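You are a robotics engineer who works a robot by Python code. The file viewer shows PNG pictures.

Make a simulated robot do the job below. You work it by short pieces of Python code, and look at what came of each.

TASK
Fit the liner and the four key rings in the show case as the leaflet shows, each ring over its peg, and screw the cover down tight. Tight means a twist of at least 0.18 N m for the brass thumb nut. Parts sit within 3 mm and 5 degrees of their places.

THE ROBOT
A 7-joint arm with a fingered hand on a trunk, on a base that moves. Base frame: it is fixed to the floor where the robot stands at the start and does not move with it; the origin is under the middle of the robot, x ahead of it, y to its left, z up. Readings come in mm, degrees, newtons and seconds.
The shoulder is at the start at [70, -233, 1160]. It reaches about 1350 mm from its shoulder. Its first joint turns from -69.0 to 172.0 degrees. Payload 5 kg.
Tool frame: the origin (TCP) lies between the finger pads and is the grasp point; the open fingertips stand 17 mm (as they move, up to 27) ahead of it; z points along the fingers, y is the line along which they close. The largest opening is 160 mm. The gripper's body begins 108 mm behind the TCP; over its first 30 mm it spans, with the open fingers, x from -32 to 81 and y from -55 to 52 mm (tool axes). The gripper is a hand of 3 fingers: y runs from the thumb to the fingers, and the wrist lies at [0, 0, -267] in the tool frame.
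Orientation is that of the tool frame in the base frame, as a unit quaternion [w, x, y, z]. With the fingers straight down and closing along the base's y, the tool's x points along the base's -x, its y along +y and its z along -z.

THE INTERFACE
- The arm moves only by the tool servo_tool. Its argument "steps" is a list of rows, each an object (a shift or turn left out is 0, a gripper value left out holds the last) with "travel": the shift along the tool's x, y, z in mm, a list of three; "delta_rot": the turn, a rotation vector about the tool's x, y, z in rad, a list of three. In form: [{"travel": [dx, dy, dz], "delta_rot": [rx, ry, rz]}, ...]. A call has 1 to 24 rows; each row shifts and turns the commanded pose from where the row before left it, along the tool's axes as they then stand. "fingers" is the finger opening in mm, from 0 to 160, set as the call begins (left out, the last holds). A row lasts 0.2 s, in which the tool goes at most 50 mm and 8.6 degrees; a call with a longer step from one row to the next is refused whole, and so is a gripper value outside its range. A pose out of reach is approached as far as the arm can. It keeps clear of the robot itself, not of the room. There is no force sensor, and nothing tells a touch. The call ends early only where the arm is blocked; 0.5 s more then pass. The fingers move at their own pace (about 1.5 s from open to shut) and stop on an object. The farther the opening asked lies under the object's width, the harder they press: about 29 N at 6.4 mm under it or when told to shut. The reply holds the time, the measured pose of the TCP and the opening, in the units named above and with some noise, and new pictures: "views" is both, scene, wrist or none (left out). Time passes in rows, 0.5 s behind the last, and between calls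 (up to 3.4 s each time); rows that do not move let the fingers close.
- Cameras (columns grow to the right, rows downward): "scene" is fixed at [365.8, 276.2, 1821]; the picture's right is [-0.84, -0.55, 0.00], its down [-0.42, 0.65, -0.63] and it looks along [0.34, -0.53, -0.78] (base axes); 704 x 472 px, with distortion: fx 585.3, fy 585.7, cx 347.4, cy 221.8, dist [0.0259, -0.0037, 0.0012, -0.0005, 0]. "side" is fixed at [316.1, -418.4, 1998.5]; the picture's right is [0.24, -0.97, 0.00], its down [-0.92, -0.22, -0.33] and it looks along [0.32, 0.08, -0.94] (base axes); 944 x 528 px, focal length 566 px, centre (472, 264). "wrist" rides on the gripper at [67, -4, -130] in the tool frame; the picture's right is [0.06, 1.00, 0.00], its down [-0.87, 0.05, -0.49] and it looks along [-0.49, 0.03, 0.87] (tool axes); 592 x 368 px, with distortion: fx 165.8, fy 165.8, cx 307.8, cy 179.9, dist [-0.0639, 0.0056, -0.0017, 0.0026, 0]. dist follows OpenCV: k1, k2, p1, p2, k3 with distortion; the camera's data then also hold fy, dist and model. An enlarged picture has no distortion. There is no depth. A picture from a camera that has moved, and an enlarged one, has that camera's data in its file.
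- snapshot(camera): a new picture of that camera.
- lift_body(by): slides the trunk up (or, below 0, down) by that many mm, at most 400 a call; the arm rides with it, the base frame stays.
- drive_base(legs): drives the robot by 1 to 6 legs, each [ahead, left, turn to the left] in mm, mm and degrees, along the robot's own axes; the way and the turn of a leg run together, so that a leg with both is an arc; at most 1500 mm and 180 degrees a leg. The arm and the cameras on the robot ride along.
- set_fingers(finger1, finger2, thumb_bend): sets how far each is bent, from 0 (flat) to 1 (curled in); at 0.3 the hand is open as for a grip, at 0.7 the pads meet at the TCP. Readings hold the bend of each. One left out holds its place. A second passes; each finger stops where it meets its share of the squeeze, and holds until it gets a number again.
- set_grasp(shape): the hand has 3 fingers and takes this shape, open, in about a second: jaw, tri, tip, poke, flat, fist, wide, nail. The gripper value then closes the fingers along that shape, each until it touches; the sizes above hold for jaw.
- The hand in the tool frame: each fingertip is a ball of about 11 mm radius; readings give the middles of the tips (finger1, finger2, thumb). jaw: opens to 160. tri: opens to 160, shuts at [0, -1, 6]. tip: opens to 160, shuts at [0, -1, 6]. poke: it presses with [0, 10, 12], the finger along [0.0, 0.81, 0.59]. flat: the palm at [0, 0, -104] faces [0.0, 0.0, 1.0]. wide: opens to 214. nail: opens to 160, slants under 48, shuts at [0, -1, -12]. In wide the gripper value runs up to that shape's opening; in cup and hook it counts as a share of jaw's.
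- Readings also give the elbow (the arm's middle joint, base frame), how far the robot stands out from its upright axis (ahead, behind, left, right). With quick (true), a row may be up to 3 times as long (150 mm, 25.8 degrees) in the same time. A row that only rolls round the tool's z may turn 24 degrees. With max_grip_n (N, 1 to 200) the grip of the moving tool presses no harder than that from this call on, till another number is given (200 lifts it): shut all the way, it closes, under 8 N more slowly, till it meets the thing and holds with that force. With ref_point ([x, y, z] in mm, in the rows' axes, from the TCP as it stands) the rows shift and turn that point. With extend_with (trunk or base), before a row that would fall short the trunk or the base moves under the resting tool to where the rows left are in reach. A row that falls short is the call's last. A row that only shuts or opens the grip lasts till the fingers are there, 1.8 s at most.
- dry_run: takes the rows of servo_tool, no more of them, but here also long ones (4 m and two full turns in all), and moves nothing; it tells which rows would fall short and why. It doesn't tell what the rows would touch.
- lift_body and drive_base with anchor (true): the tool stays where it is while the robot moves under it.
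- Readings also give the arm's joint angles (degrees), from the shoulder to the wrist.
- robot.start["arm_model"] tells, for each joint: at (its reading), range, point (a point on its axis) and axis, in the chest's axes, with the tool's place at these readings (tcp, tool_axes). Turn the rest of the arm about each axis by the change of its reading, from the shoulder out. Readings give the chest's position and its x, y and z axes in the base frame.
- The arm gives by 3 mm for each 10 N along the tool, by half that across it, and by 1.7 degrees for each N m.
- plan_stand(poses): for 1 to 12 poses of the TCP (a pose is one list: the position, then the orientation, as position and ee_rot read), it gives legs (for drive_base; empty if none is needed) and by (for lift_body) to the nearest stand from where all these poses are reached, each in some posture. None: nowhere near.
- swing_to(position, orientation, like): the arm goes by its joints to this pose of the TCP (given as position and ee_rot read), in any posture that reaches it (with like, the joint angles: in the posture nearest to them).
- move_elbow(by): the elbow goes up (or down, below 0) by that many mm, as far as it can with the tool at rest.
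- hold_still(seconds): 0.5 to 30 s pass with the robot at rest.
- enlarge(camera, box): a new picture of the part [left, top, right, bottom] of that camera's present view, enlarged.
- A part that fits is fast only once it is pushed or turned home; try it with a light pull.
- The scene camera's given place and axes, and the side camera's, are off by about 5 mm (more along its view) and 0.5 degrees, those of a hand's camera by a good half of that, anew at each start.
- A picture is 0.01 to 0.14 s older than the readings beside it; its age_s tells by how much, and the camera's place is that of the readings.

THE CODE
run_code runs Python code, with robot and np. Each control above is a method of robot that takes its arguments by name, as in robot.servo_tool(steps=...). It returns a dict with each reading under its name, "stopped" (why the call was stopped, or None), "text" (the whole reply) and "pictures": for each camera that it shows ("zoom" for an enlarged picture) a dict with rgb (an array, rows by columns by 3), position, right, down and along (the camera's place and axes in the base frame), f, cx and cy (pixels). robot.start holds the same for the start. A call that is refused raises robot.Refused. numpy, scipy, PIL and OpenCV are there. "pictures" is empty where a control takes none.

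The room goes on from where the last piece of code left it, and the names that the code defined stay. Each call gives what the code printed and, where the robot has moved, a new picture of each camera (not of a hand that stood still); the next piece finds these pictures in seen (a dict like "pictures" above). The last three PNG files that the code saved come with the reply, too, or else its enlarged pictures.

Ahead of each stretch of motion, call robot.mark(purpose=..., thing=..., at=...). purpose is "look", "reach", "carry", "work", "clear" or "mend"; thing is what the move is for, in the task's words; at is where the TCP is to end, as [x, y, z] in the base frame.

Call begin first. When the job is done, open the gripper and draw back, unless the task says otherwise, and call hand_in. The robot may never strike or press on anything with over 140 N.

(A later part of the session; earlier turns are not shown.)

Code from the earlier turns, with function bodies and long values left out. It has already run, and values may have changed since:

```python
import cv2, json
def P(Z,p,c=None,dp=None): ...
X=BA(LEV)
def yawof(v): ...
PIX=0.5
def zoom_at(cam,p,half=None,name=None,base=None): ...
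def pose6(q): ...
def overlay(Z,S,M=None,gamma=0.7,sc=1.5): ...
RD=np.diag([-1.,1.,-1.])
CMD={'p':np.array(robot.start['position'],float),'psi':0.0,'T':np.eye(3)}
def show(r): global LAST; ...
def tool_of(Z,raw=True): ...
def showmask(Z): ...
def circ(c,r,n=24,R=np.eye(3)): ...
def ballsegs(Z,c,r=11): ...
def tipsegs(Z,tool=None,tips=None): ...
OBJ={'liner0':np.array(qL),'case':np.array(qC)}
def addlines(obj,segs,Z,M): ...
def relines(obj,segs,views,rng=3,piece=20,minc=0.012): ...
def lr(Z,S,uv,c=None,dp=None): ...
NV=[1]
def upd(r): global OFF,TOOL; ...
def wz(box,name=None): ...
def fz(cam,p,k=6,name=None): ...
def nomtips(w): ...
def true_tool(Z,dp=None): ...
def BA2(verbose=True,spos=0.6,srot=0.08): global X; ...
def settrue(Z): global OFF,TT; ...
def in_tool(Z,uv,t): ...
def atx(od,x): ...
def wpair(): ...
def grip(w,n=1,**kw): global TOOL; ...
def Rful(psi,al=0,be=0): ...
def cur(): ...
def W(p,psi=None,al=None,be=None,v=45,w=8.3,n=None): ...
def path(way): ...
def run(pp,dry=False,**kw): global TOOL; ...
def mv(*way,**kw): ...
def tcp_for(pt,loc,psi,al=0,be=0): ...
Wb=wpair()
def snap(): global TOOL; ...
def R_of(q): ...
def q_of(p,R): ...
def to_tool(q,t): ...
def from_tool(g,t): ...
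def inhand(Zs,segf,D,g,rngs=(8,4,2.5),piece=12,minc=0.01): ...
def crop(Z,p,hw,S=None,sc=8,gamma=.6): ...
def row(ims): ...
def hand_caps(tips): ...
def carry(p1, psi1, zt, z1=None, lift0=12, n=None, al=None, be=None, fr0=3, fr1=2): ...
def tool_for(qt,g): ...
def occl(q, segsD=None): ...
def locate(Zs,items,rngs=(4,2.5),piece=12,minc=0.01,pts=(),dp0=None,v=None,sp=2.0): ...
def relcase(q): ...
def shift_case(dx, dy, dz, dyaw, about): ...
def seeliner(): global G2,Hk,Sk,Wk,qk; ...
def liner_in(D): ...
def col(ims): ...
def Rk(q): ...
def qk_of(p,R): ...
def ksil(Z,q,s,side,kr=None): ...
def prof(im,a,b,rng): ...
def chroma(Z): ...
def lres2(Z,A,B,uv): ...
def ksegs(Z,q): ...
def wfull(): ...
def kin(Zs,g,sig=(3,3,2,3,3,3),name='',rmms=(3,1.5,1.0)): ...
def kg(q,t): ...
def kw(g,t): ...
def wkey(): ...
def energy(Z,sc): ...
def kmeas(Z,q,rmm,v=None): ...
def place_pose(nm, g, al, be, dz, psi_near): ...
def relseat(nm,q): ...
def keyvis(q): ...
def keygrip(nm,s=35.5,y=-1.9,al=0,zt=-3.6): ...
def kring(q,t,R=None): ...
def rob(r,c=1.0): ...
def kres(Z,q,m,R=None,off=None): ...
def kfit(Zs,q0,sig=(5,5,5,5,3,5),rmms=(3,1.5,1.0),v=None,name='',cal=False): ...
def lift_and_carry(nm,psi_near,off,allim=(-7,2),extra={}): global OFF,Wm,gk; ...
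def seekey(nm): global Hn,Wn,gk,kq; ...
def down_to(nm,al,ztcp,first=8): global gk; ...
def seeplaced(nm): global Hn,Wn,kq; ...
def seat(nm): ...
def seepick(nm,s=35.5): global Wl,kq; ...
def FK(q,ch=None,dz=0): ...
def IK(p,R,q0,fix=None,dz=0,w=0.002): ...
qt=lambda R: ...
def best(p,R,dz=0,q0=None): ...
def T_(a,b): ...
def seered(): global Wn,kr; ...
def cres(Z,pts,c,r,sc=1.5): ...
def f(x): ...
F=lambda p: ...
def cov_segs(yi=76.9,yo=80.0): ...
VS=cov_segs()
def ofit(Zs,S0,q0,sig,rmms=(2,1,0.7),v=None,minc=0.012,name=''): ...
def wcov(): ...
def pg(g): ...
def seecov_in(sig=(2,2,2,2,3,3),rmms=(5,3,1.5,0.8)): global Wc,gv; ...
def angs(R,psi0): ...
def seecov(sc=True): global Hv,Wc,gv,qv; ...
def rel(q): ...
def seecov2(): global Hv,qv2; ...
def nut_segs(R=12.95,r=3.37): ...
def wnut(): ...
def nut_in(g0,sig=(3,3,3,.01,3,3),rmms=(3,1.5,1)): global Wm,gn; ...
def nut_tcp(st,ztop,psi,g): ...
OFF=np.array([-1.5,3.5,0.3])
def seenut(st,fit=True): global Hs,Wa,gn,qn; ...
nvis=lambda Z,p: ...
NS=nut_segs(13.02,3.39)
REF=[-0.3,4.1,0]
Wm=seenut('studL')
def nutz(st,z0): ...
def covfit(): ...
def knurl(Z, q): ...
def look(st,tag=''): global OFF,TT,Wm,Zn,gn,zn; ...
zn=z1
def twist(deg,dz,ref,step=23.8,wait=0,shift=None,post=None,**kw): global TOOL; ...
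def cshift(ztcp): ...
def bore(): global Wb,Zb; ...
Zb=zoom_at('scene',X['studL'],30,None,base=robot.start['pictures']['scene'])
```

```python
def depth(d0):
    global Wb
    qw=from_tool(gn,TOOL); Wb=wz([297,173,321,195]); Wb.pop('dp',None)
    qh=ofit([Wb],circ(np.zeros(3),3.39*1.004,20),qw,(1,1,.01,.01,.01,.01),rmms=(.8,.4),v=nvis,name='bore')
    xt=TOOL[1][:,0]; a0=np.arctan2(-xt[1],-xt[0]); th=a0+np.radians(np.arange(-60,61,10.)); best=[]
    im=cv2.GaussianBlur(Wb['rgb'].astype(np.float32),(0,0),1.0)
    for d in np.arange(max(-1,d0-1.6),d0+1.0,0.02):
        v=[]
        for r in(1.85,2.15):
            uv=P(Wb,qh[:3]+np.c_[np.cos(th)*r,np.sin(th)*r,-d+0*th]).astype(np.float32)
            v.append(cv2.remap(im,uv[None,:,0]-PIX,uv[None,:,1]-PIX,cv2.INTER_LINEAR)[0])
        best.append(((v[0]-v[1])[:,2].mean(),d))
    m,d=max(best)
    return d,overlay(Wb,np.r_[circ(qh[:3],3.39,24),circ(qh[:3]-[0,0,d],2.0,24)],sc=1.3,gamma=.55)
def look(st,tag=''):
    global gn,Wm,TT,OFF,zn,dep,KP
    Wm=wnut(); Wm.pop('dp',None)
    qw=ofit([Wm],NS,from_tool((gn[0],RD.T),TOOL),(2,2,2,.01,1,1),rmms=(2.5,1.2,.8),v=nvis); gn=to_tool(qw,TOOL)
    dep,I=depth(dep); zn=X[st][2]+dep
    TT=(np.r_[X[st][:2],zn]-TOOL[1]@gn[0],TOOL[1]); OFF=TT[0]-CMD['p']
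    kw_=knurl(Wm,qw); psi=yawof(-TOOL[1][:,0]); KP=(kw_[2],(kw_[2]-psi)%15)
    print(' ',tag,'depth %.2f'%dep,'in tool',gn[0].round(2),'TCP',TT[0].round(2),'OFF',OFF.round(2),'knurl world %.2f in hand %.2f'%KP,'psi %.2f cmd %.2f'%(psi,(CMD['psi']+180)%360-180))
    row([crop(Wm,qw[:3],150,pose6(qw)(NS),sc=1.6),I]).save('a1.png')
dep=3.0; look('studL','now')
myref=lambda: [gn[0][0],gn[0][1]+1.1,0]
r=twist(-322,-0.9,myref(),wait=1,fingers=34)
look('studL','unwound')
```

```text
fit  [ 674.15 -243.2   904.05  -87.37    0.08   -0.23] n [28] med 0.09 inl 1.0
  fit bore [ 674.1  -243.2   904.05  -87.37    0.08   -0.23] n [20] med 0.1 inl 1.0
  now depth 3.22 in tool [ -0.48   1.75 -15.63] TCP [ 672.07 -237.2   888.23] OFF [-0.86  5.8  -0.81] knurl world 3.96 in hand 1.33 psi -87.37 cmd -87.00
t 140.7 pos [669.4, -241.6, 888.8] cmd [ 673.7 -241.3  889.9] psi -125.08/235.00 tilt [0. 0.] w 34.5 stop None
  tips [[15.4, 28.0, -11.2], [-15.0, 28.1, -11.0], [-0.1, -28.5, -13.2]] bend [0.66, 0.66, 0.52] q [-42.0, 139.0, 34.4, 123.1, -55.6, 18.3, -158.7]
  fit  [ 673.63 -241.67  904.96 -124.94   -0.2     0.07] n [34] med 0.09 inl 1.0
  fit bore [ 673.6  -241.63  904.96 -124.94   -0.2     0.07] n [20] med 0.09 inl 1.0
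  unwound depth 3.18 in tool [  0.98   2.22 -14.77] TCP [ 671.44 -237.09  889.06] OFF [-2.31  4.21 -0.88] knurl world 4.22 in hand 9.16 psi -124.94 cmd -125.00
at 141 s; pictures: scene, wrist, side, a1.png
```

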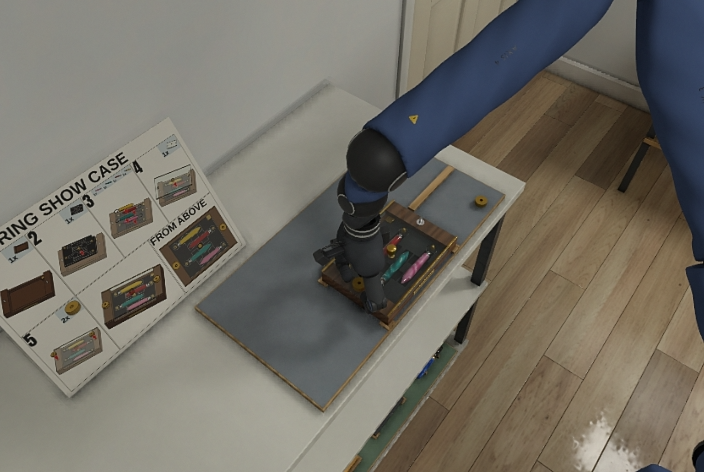

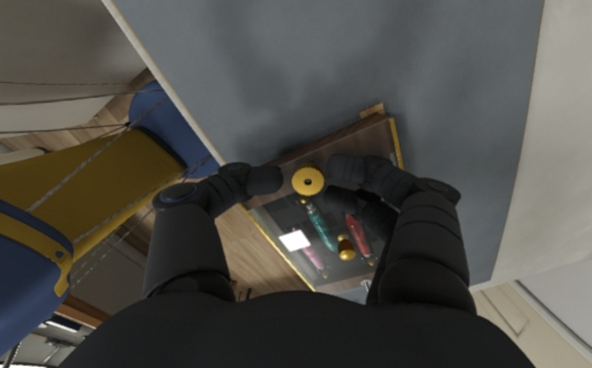

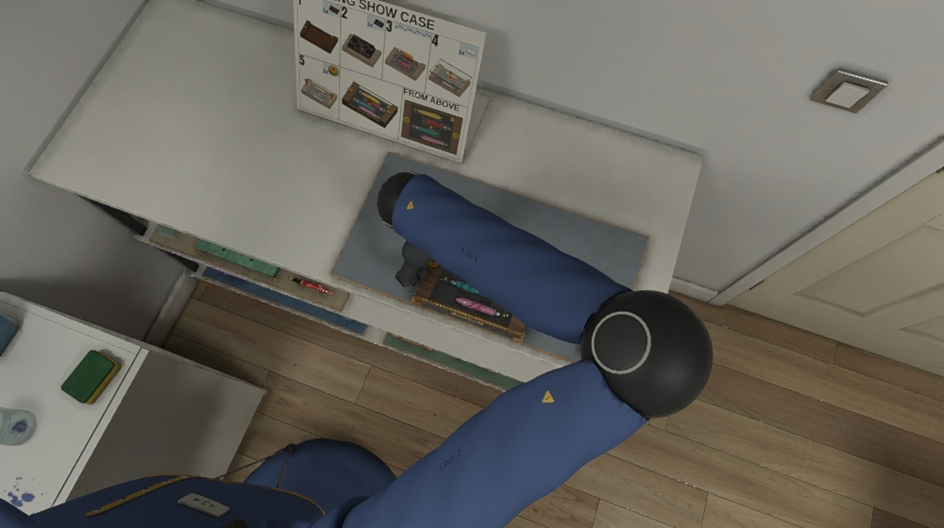

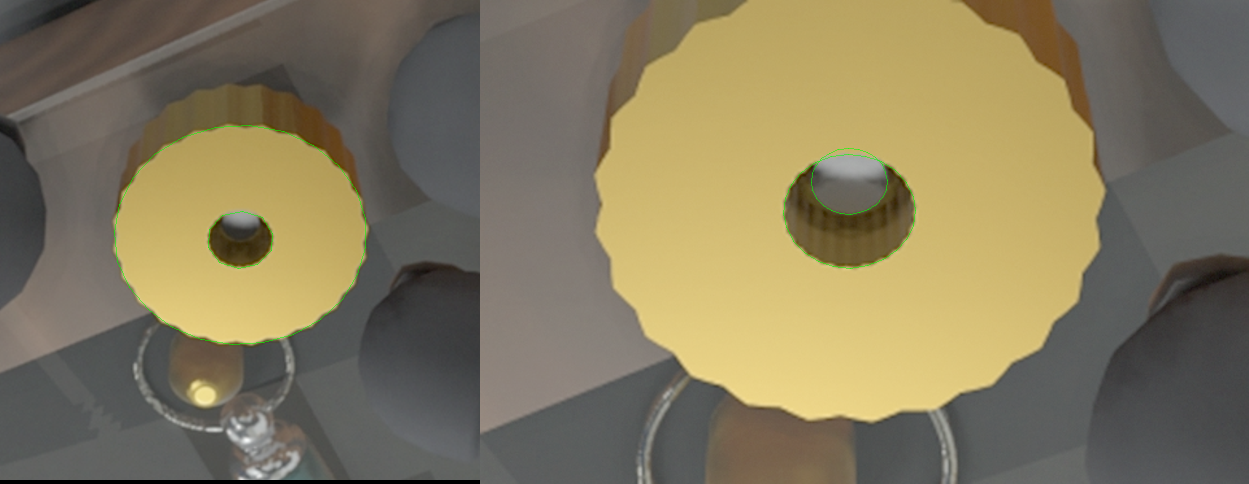

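```python
def cshift(ztcp): return [gn[0][0]+0.1,gn[0][1]-2.4,TT[0][2]-ztcp]
REF=[-0.1,3.5,0]
r=twist(322,0.8,REF,shift=cshift(889.0),wait=2,fingers=8,max_grip_n=14)
look('studL','after 963')
```

```text
t 144.7 pos [669.8, -242.5, 888.5] cmd [ 673.5 -242.5  889.1] psi -87.25/-87.00 tilt [0.16 0.  ] w 15.9 stop None
  tips [[15.3, 17.4, -13.4], [-15.2, 17.7, -12.1], [0.4, -18.1, -14.9]] bend [0.72, 0.72, 0.57] q [-53.6, 130.5, 53.2, 122.4, -71.5, 14.7, 160.9]
  fit  [ 675.   -241.77  901.91  -87.11    0.07   -0.27] n [27] med 0.14 inl 1.0
  fit bore [ 674.94 -241.77  901.91  -87.11    0.07   -0.27] n [20] med 0.15 inl 1.0
  after 963 depth 2.30 in tool [ -0.6    1.92 -14.05] TCP [ 671.91 -237.05  888.89] OFF [-1.61  5.44 -0.19] knurl world 5.94 in hand 3.05 psi -87.11 cmd -87.00
at 145 s; pictures: scene, wrist, side, a1.png
```

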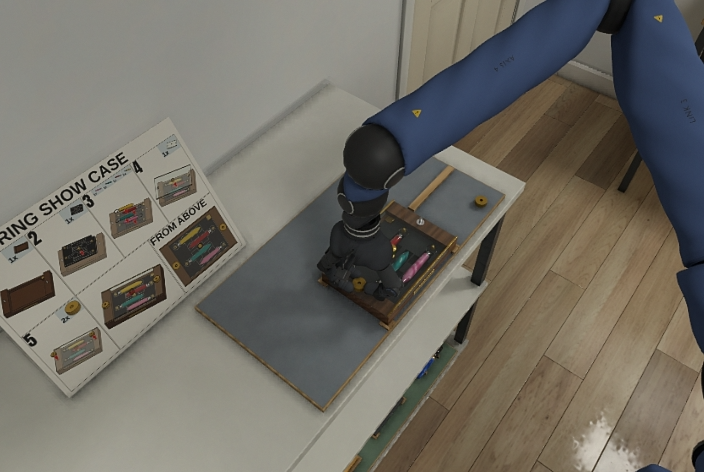

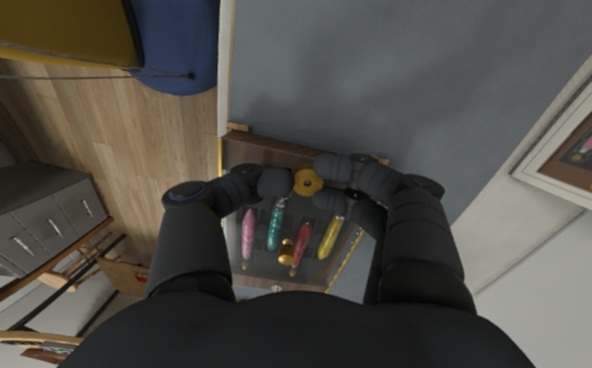

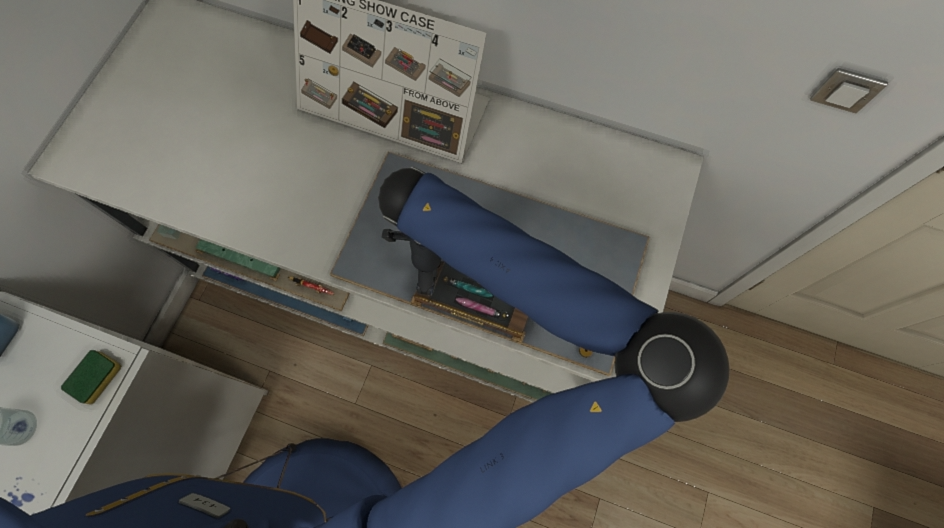

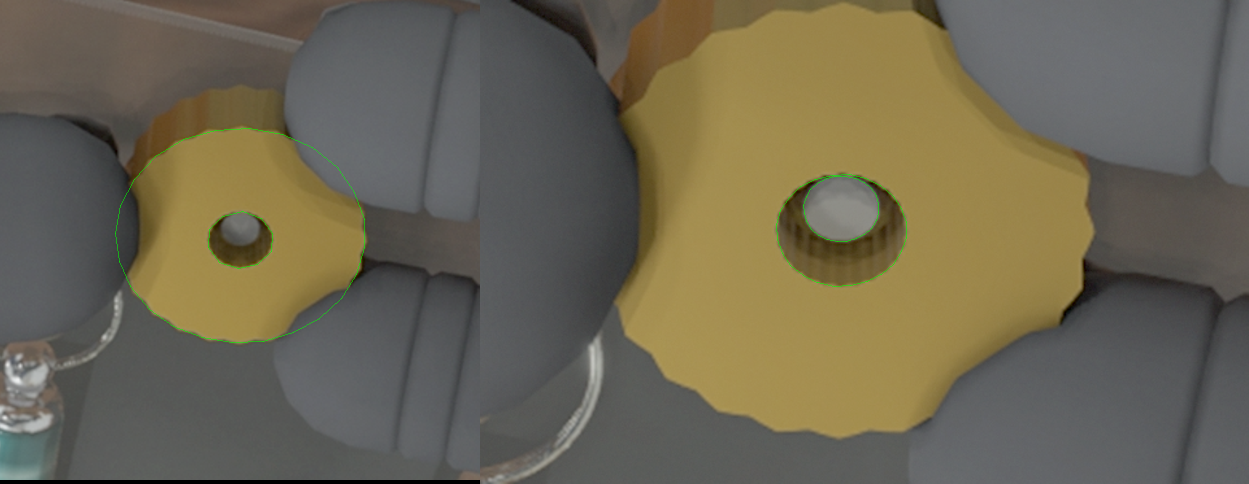

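```python
r=twist(-322,-0.3,REF,wait=1,fingers=34)
look('studL','unwound')
r=twist(322,0.3,REF,shift=cshift(888.3),wait=2,fingers=8,max_grip_n=14)
look('studL','after 1285')
```

```text
t 149.3 pos [669.6, -241.2, 888.0] cmd [ 674.2 -240.3  889.4] psi -124.82/235.00 tilt [-0.2  -0.11] w 33.6 stop None
  tips [[15.4, 28.0, -11.7], [-14.8, 28.0, -12.5], [-0.3, -27.9, -14.3]] bend [0.66, 0.66, 0.52] q [-41.8, 139.6, 33.9, 123.0, -55.0, 18.6, -158.6]
  fit  [ 674.1  -242.04  903.5  -124.83   -0.37    0.25] n [34] med 0.13 inl 1.0
  fit bore [ 674.06 -242.01  903.5  -124.83   -0.37    0.25] n [20] med 0.17 inl 1.0
  unwound depth 2.28 in tool [ -0.63   2.62 -14.69] TCP [ 671.96 -235.59  888.24] OFF [-2.25  4.73 -1.14] knurl world 6.54 in hand 11.37 psi -124.83 cmd -125.00
t 154.1 pos [668.7, -242.5, 887.1] cmd [ 673.4 -243.1  889.1] psi -87.25/-87.00 tilt [0.16 0.  ] w 15.4 stop None
  tips [[14.8, 18.4, -12.1], [-14.8, 18.3, -11.5], [-0.4, -19.0, -14.1]] bend [0.72, 0.72, 0.57] q [-52.9, 130.7, 52.1, 122.6, -70.6, 14.7, 161.1]
  fit  [ 673.2  -241.79  903.99  -87.15    0.08   -0.1 ] n [28] med 0.11 inl 1.0
  fit bore [ 673.16 -241.81  903.99  -87.15    0.08   -0.1 ] n [20] med 0.14 inl 1.0
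  after 1285 depth 1.44 in tool [  0.23   2.41 -14.25] TCP [ 671.48 -237.9   887.83] OFF [-1.92  5.15 -1.31] knurl world 0.64 in hand 12.79 psi -87.15 cmd -87.00
at 154 s; pictures: scene, wrist, side, a1.png
```

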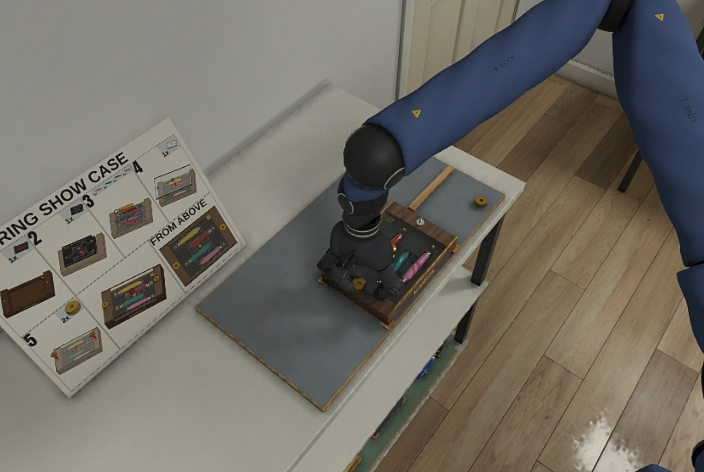

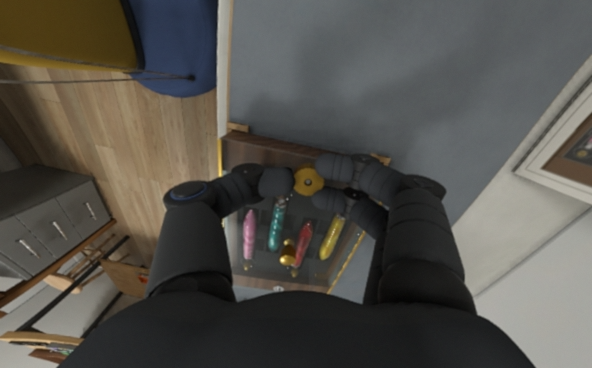

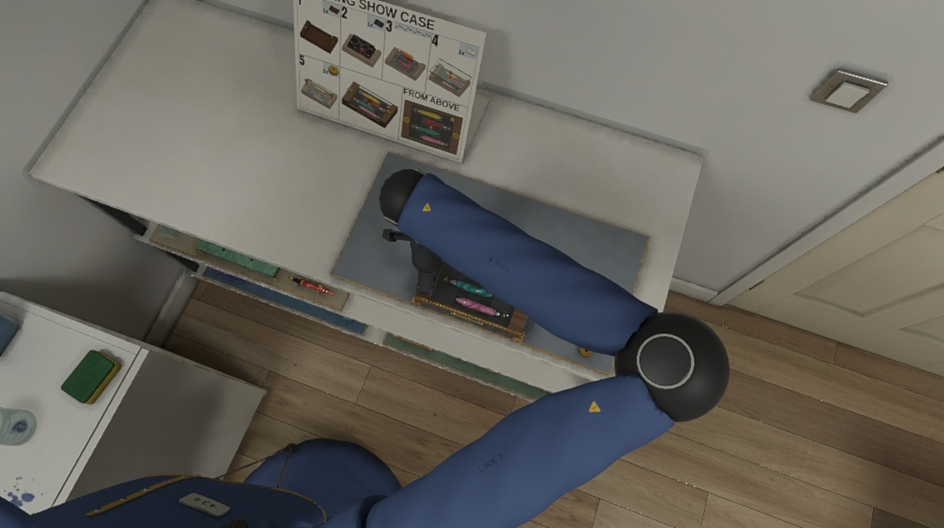

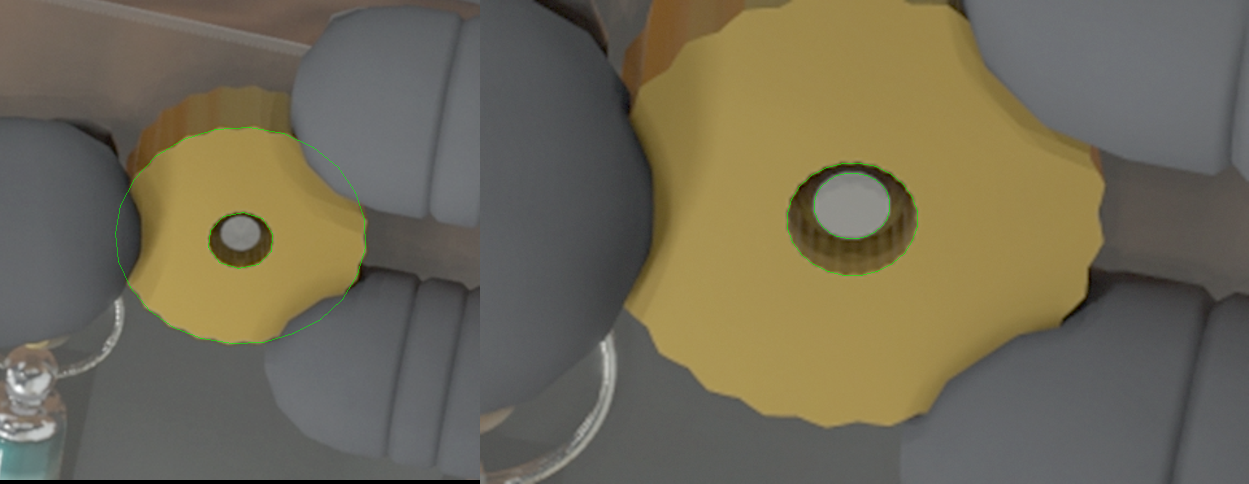

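```python
r=twist(-322,-0.3,REF,wait=1,fingers=34)
look('studL','unwound')
r=twist(119,0.2,REF,shift=cshift(888.1),wait=2,fingers=8,max_grip_n=14)
look('studL','after 1404')
```

```text
t 158.7 pos [668.7, -238.7, 887.8] cmd [ 674.1 -240.9  889.4] psi -125.08/235.00 tilt [0. 0.] w 33.4 stop None
  tips [[14.4, 27.2, -12.2], [-15.4, 27.7, -12.6], [0.9, -29.4, -12.1]] bend [0.66, 0.66, 0.52] q [-41.3, 139.8, 33.1, 123.2, -54.3, 18.5, -158.3]
  fit  [ 672.88 -242.11  901.7  -124.93   -0.12    0.04] n [34] med 0.06 inl 1.0
  fit bore [ 672.84 -242.08  901.7  -124.93   -0.12    0.04] n [20] med 0.24 inl 1.0
  unwound depth 1.42 in tool [  0.     2.71 -13.58] TCP [ 671.59 -236.    888.49] OFF [-2.5   4.88 -0.95] knurl world 0.75 in hand 5.68 psi -124.93 cmd -125.00
t 161.3 pos [675.4, -242.6, 887.2] cmd [ 680.4 -241.6  888.8] psi 115.58/116.00 tilt [ 0.13 -0.22] w 16.1 stop None
  tips [[14.5, 17.4, -12.2], [-14.5, 17.6, -12.6], [0.0, -19.1, -14.1]] bend [0.72, 0.72, 0.57] q [-48.7, 134.0, 45.3, 121.8, -65.4, 16.3, -41.4]
  fit  [ 675.12 -241.33  901.67  115.71   -0.1    -0.05] n [28] med 0.22 inl 0.96
  fit bore [ 675.18 -241.29  901.67  115.71   -0.1    -0.05] n [20] med 0.23 inl 1.0
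  after 1404 depth 1.10 in tool [ -0.23   2.47 -14.18] TCP [ 676.18 -236.72  887.57] OFF [-4.22  4.89 -1.28] knurl world 5.39 in hand 9.68 psi 115.71 cmd 116.00
at 161 s; pictures: scene, wrist, side, a1.png
```

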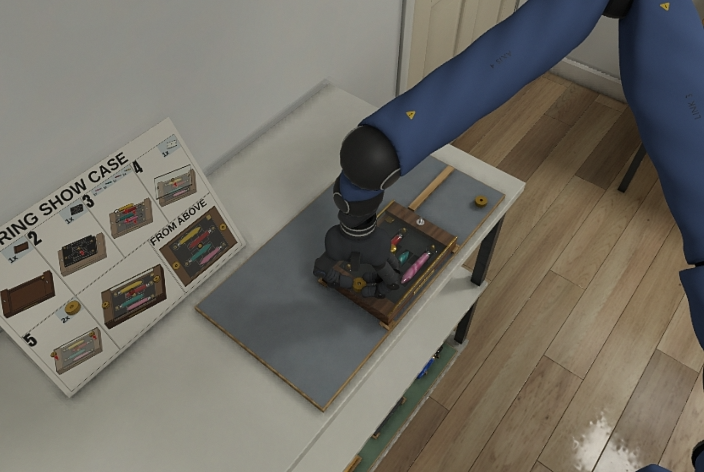

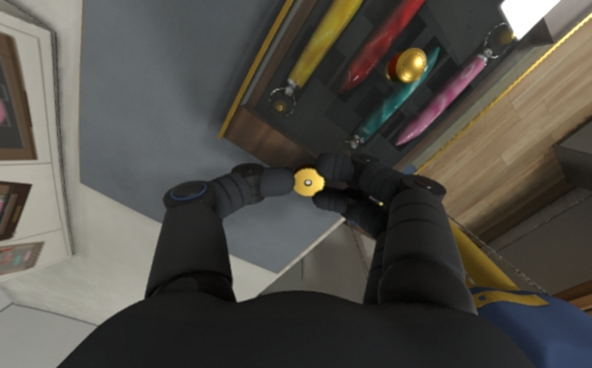

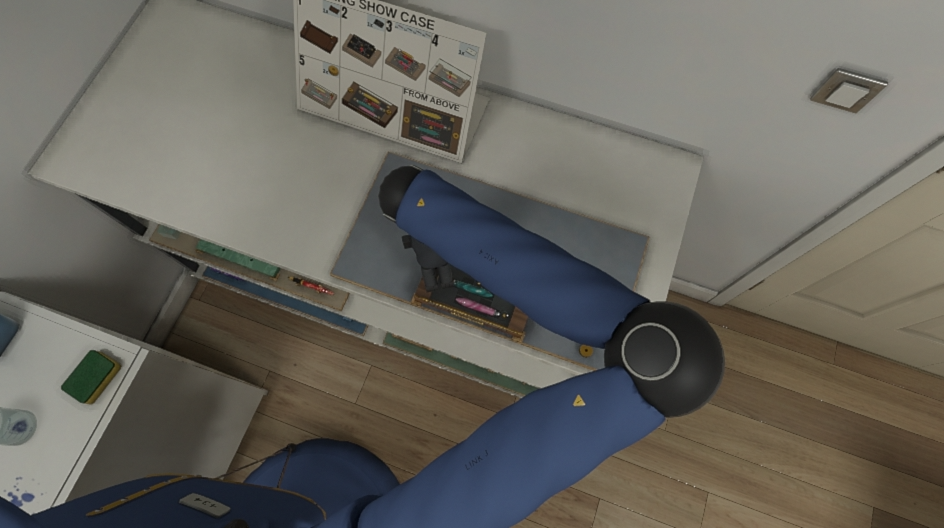

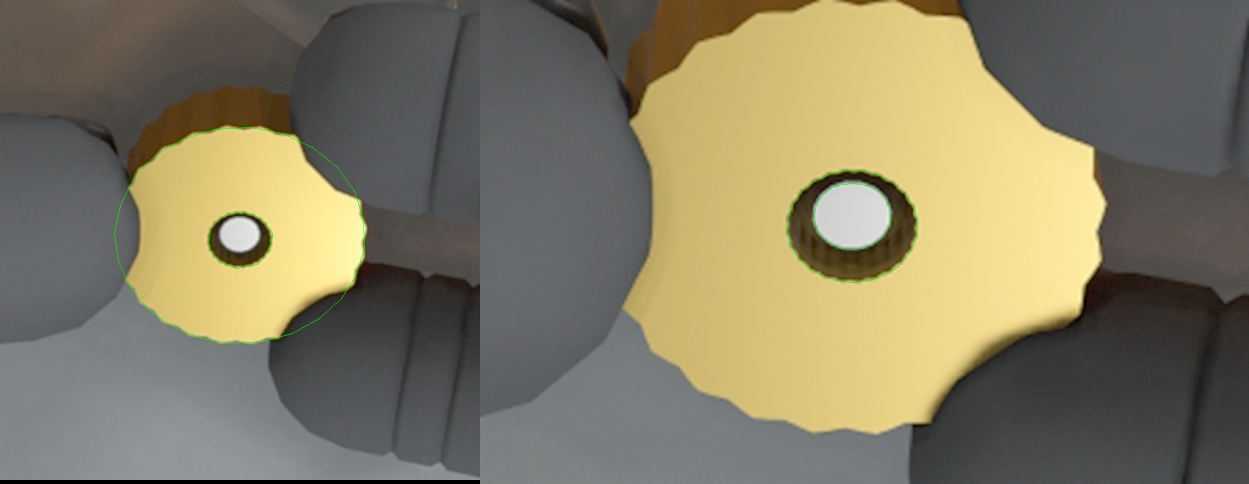

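```python
def yawavg(n=6):
    return np.mean([ (yawof(-tool_of(robot.snapshot(camera='wrist')['pictures']['wrist'])[1][:,0])-CMD['psi']+180)%360-180 for _ in range(n)])
print('yaw lag',round(yawavg(),3))
r=twist(55,0.0,REF,step=19)
look('studL','after 1459'); print('yaw lag',round(yawavg(),3))
```

```text
yaw lag -0.288
t 162.3 pos [676.3, -245.9, 886.8] cmd [ 680.2 -244.8  888.8] psi 60.57/61.00 tilt [0.2  0.12] w 15.6 stop None
  tips [[14.5, 17.4, -12.2], [-14.5, 17.6, -12.6], [0.4, -17.9, -14.5]] bend [0.72, 0.72, 0.57] q [-51.4, 131.9, 49.1, 121.7, -68.5, 15.3, 12.8]
  fit  [ 676.47 -242.46  902.63   60.63   -0.39    0.13] n [25] med 0.14 inl 0.96
  fit bore [ 676.55 -242.47  902.63   60.63   -0.39    0.13] n [20] med 0.13 inl 1.0
  after 1459 depth 0.96 in tool [ -0.11   2.51 -14.19] TCP [ 676.01 -238.87  887.43] OFF [-4.22  5.97 -1.42] knurl world 10.58 in hand 9.95 psi 60.63 cmd 61.00
yaw lag -0.368
at 162 s; pictures: scene, wrist, side, a1.png
```

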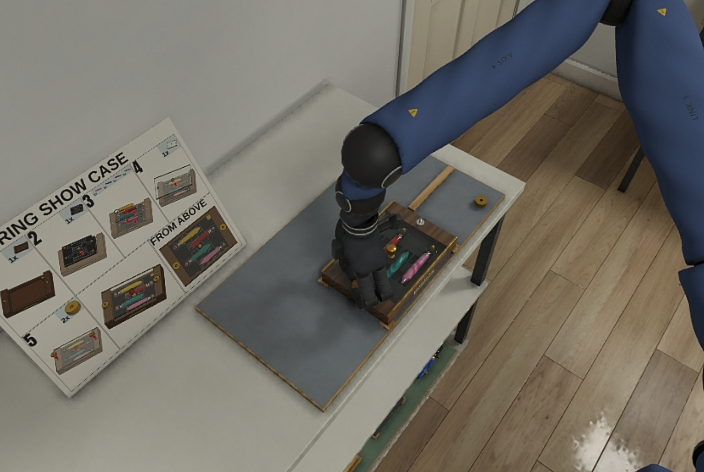

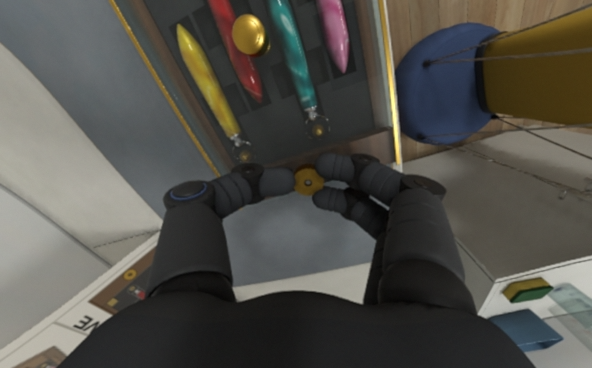

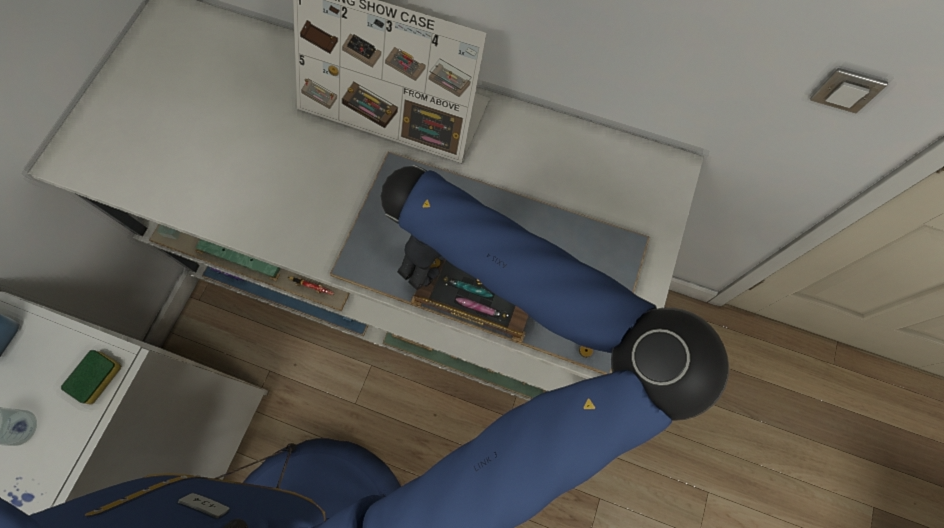

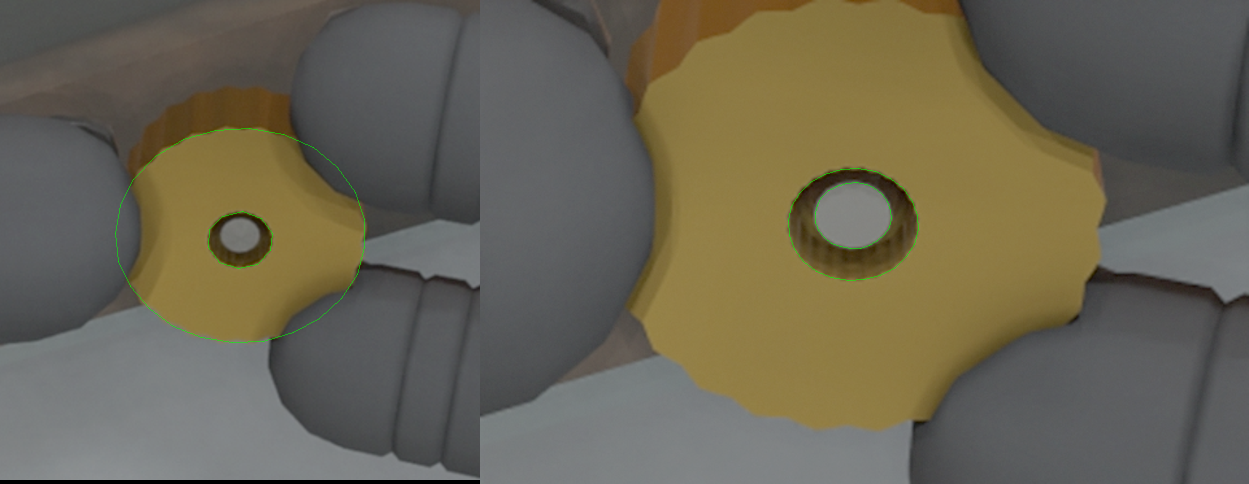

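```python
r=twist(70,-0.2,REF,step=18)
look('studL','after 1529'); print('yaw lag',round(yawavg(2),3))
```

```text
t 163.5 pos [672.0, -245.6, 887.2] cmd [ 676.6 -246.5  889. ] psi -9.06/-9.00 tilt [-0.01 -0.11] w 15.5 stop None
  tips [[14.5, 17.4, -12.2], [-15.0, 19.9, -12.2], [0.4, -17.9, -14.5]] bend [0.72, 0.71, 0.57] q [-50.0, 132.3, 47.2, 122.2, -67.2, 15.7, 82.8]
  fit  [ 674.89 -243.25  901.42   -9.14   -0.01    0.23] n [26] med 0.12 inl 1.0
  fit bore [ 674.89 -243.3   901.42   -9.14   -0.01    0.23] n [20] med 0.25 inl 1.0
  after 1529 depth 0.78 in tool [ -0.05   2.75 -14.01] TCP [ 673.35 -240.25  887.42] OFF [-3.22  6.25 -1.63] knurl world 6.65 in hand 0.79 psi -9.14 cmd -9.00
yaw lag -0.136
at 163 s; pictures: scene, wrist, side, a1.png
```

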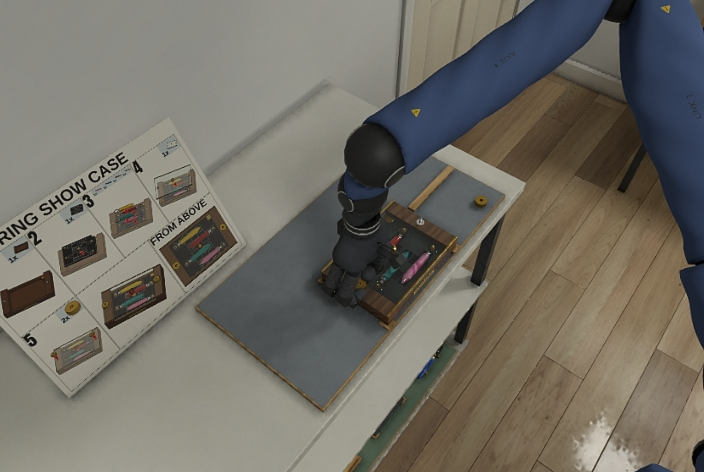

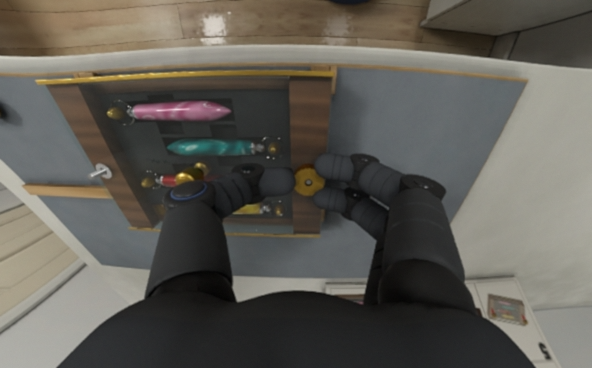

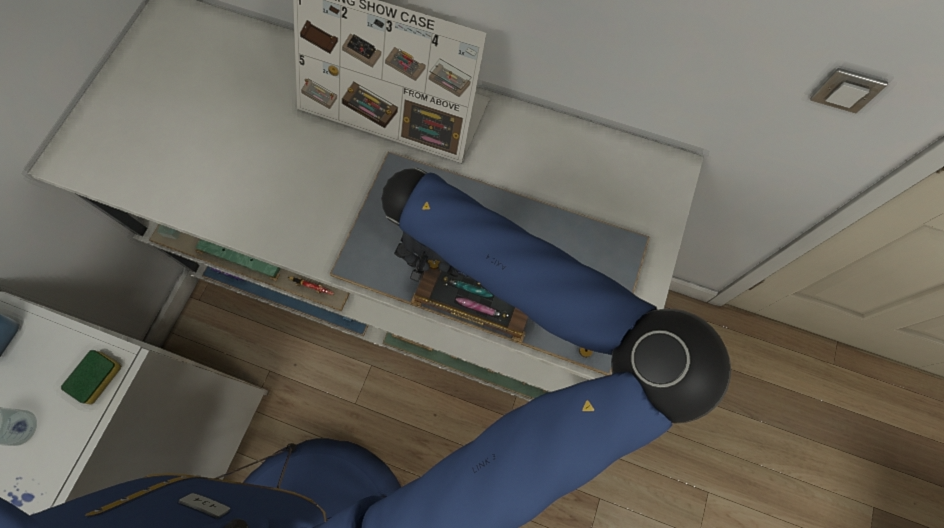

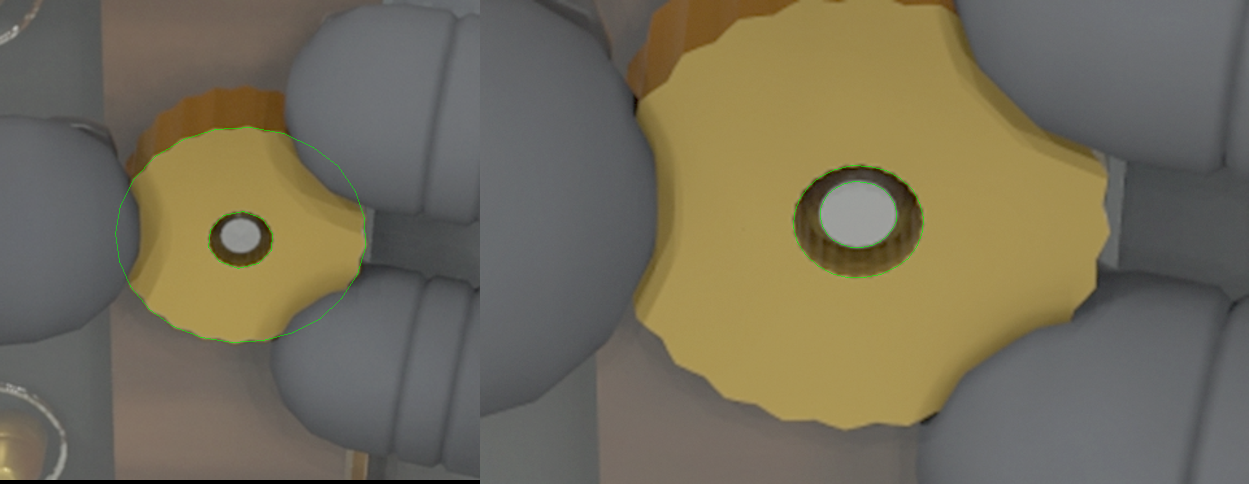

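```python
r=twist(30,0.0,REF,step=10,wait=1,fingers=6,max_grip_n=20)
look('studL','after 1559'); print('yaw lag',round(yawavg(2),3))
```

```text
t 164.7 pos [669.8, -243.8, 887.5] cmd [ 674.9 -245.7  889. ] psi -38.54/-39.00 tilt [ 0.03 -0.25] w 13.8 stop None
  tips [[15.4, 15.2, -12.8], [-15.2, 19.8, -11.0], [0.4, -17.9, -14.5]] bend [0.73, 0.71, 0.58] q [-50.7, 131.9, 48.8, 122.5, -68.4, 15.4, 112.6]
  fit  [ 676.16 -243.95  901.66  -38.61   -0.04    0.16] n [25] med 0.1 inl 1.0
  fit bore [ 676.13 -244.01  901.66  -38.61   -0.04    0.16] n [20] med 0.25 inl 1.0
  after 1559 depth 0.76 in tool [ -1.8    2.7  -13.48] TCP [ 670.76 -238.59  887.93] OFF [-4.17  7.12 -1.12] knurl world 8.31 in hand 1.92 psi -38.61 cmd -39.00
yaw lag 0.387
at 165 s; pictures: scene, wrist, side, a1.png
```

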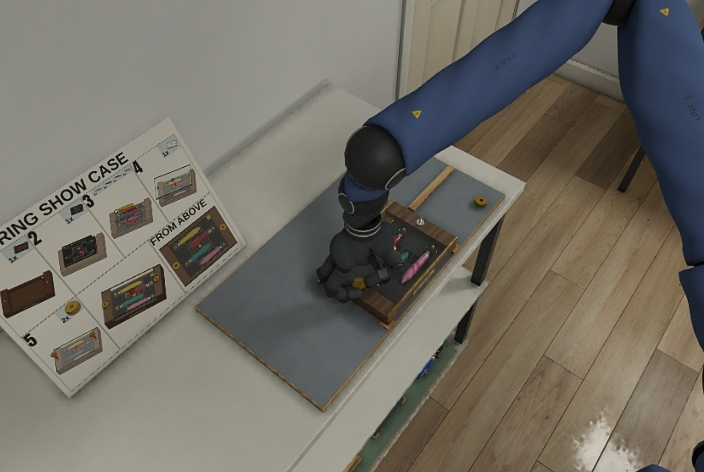

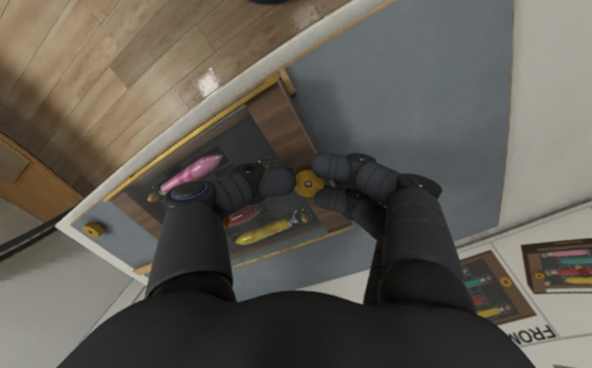

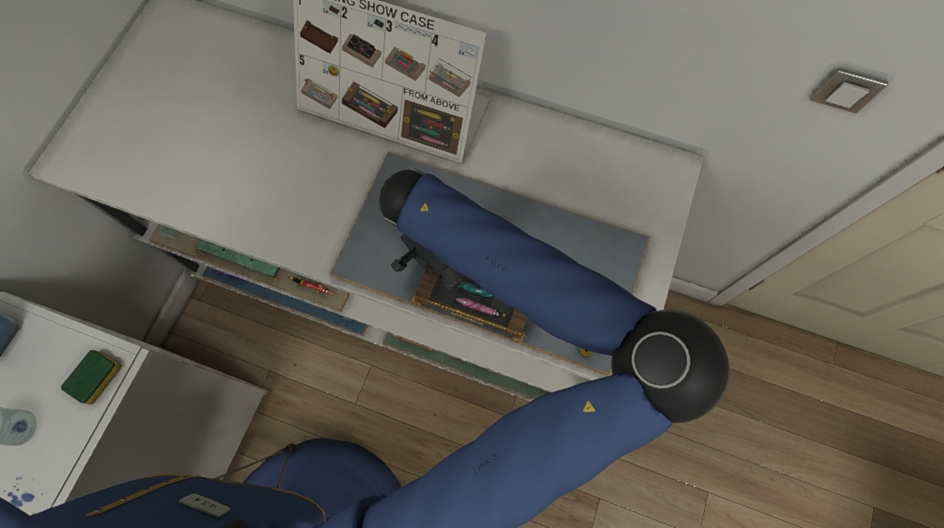

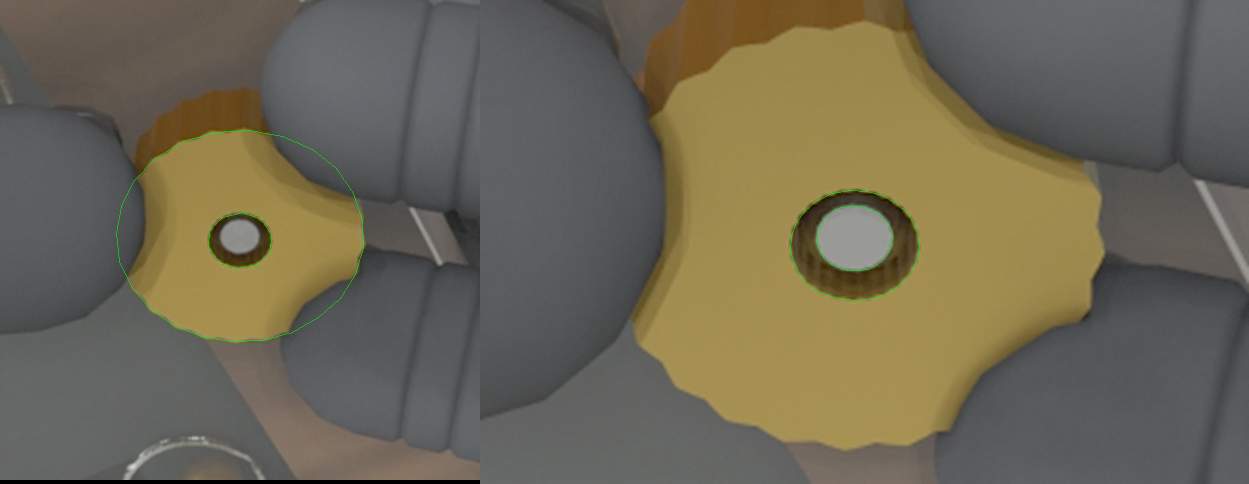

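```python
r=twist(12,0.0,REF,step=6)
look('studL','after 1571'); lagA=yawavg(2); print('yaw lag',round(lagA,3))
Wl0=wz([0,40,400,260]); Wl0['tool0']=TOOL
```

```text
t 165.4 pos [669.7, -243.8, 887.6] cmd [ 674.4 -245.2  889. ] psi -50.67/-51.00 tilt [ 0.06 -0.41] w 14.2 stop None
  tips [[15.3, 14.8, -12.3], [-15.2, 19.8, -11.0], [0.4, -17.9, -14.5]] bend [0.73, 0.71, 0.58] q [-49.0, 133.1, 46.2, 122.7, -66.4, 15.8, 125.2]
  fit  [ 673.5  -244.4   902.42  -50.61   -0.19    0.21] n [24] med 0.09 inl 1.0
  fit bore [ 673.46 -244.46  902.42  -50.61   -0.19    0.21] n [20] med 0.23 inl 1.0
  after 1571 depth 0.76 in tool [ -1.87   2.84 -13.71] TCP [ 670.5  -238.02  887.69] OFF [-3.93  7.16 -1.36] knurl world 8.60 in hand 14.21 psi -50.61 cmd -51.00
yaw lag 0.39
at 165 s; pictures: scene, wrist, side, a1.png
```

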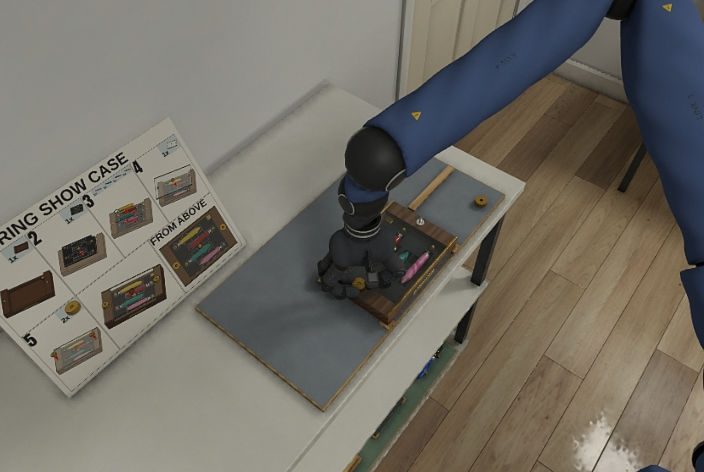

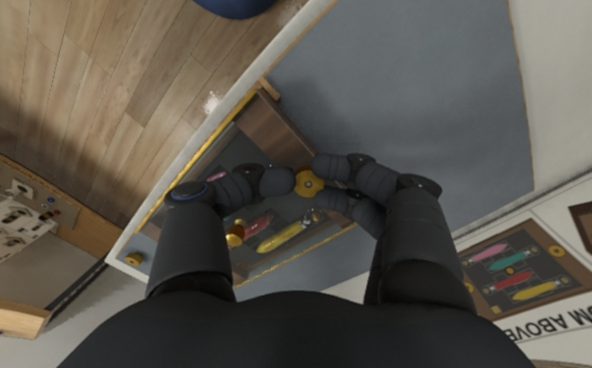

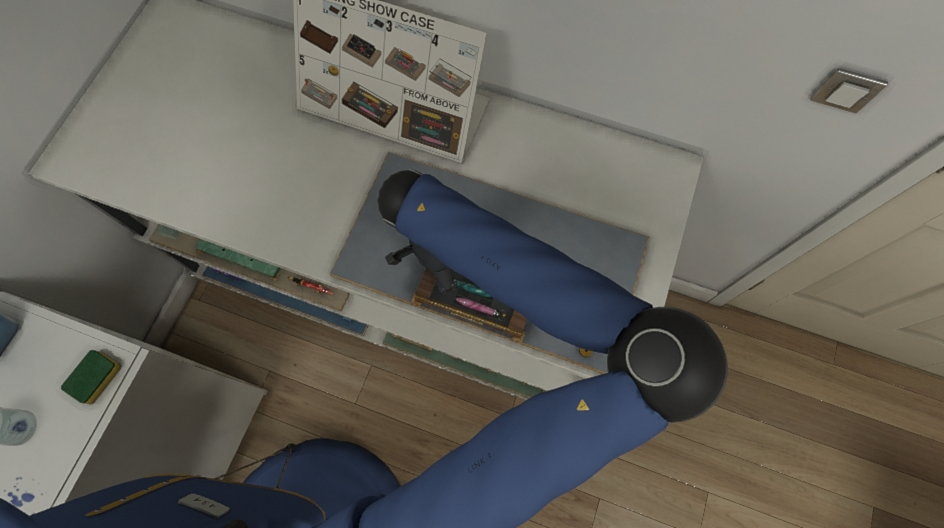

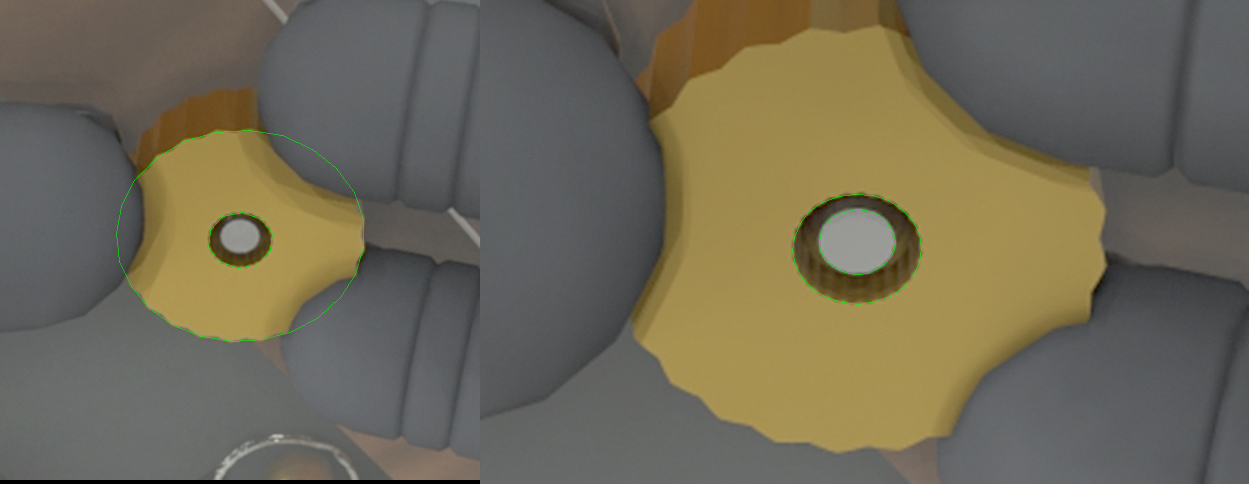

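```python
robot.mark(purpose='clear',thing='first thumb nut',at=[float(X['studL'][0]),float(X['studL'][1]),920.0])
q_before=LAST['joint angles']
grip(34)
look('studL','released'); lagB=yawavg(2); print('yaw lag',round(lagB,3),'spring-back',round(lagA-lagB,3),'-> N m',round((lagA-lagB)/1.7,2)); print(np.array(LAST['joint angles'])-q_before)
Wl1=wz([0,40,400,260])
for Z in (Wl0,Wl1):
    q=ofit([Z],VS,np.r_[OBJ['cover'][:3]+TOOL[0]-TT[0],OBJ['cover'][3:]],(3,3,3,1,.05,.05),rmms=(3,1.5,.8)); print(q[3])
```

```text
t 166.7 pos [670.4, -245.5, 887.0] cmd [ 674.4 -245.2  889. ] psi -50.93/-51.00 tilt [ 0.11 -0.31] w 34.7 stop None
  tips [[15.2, 29.0, -12.0], [-15.3, 27.4, -12.0], [0.3, -29.1, -14.2]] bend [0.65, 0.67, 0.51] q [-49.0, 133.0, 46.1, 122.6, -66.5, 16.0, 125.2]
  fit  [ 674.13 -242.97  902.99  -51.02   -0.01   -0.06] n [34] med 0.08 inl 0.97
  fit bore [ 674.09 -243.01  902.99  -51.02   -0.01   -0.06] n [20] med 0.19 inl 1.0
  released depth 0.90 in tool [  0.32   3.3  -13.44] TCP [ 671.49 -239.95  888.11] OFF [-2.94  5.24 -0.93] knurl world 9.71 in hand 0.73 psi -51.02 cmd -51.00
yaw lag -0.015 spring-back 0.405 -> N m 0.24
[ 0.  -0.1 -0.1 -0.1 -0.1  0.2  0. ]
  fit  [ 663.37 -344.15  888.07   84.31   -0.1     0.06] n [31] med 1.18 inl 0.74
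84.30555248073148
  fit  [ 662.97 -344.1   889.61   83.61   -0.11    0.06] n [25] med 0.5 inl 1.0
83.6085809295871
at 167 s; pictures: scene, wrist, side, a1.png
```

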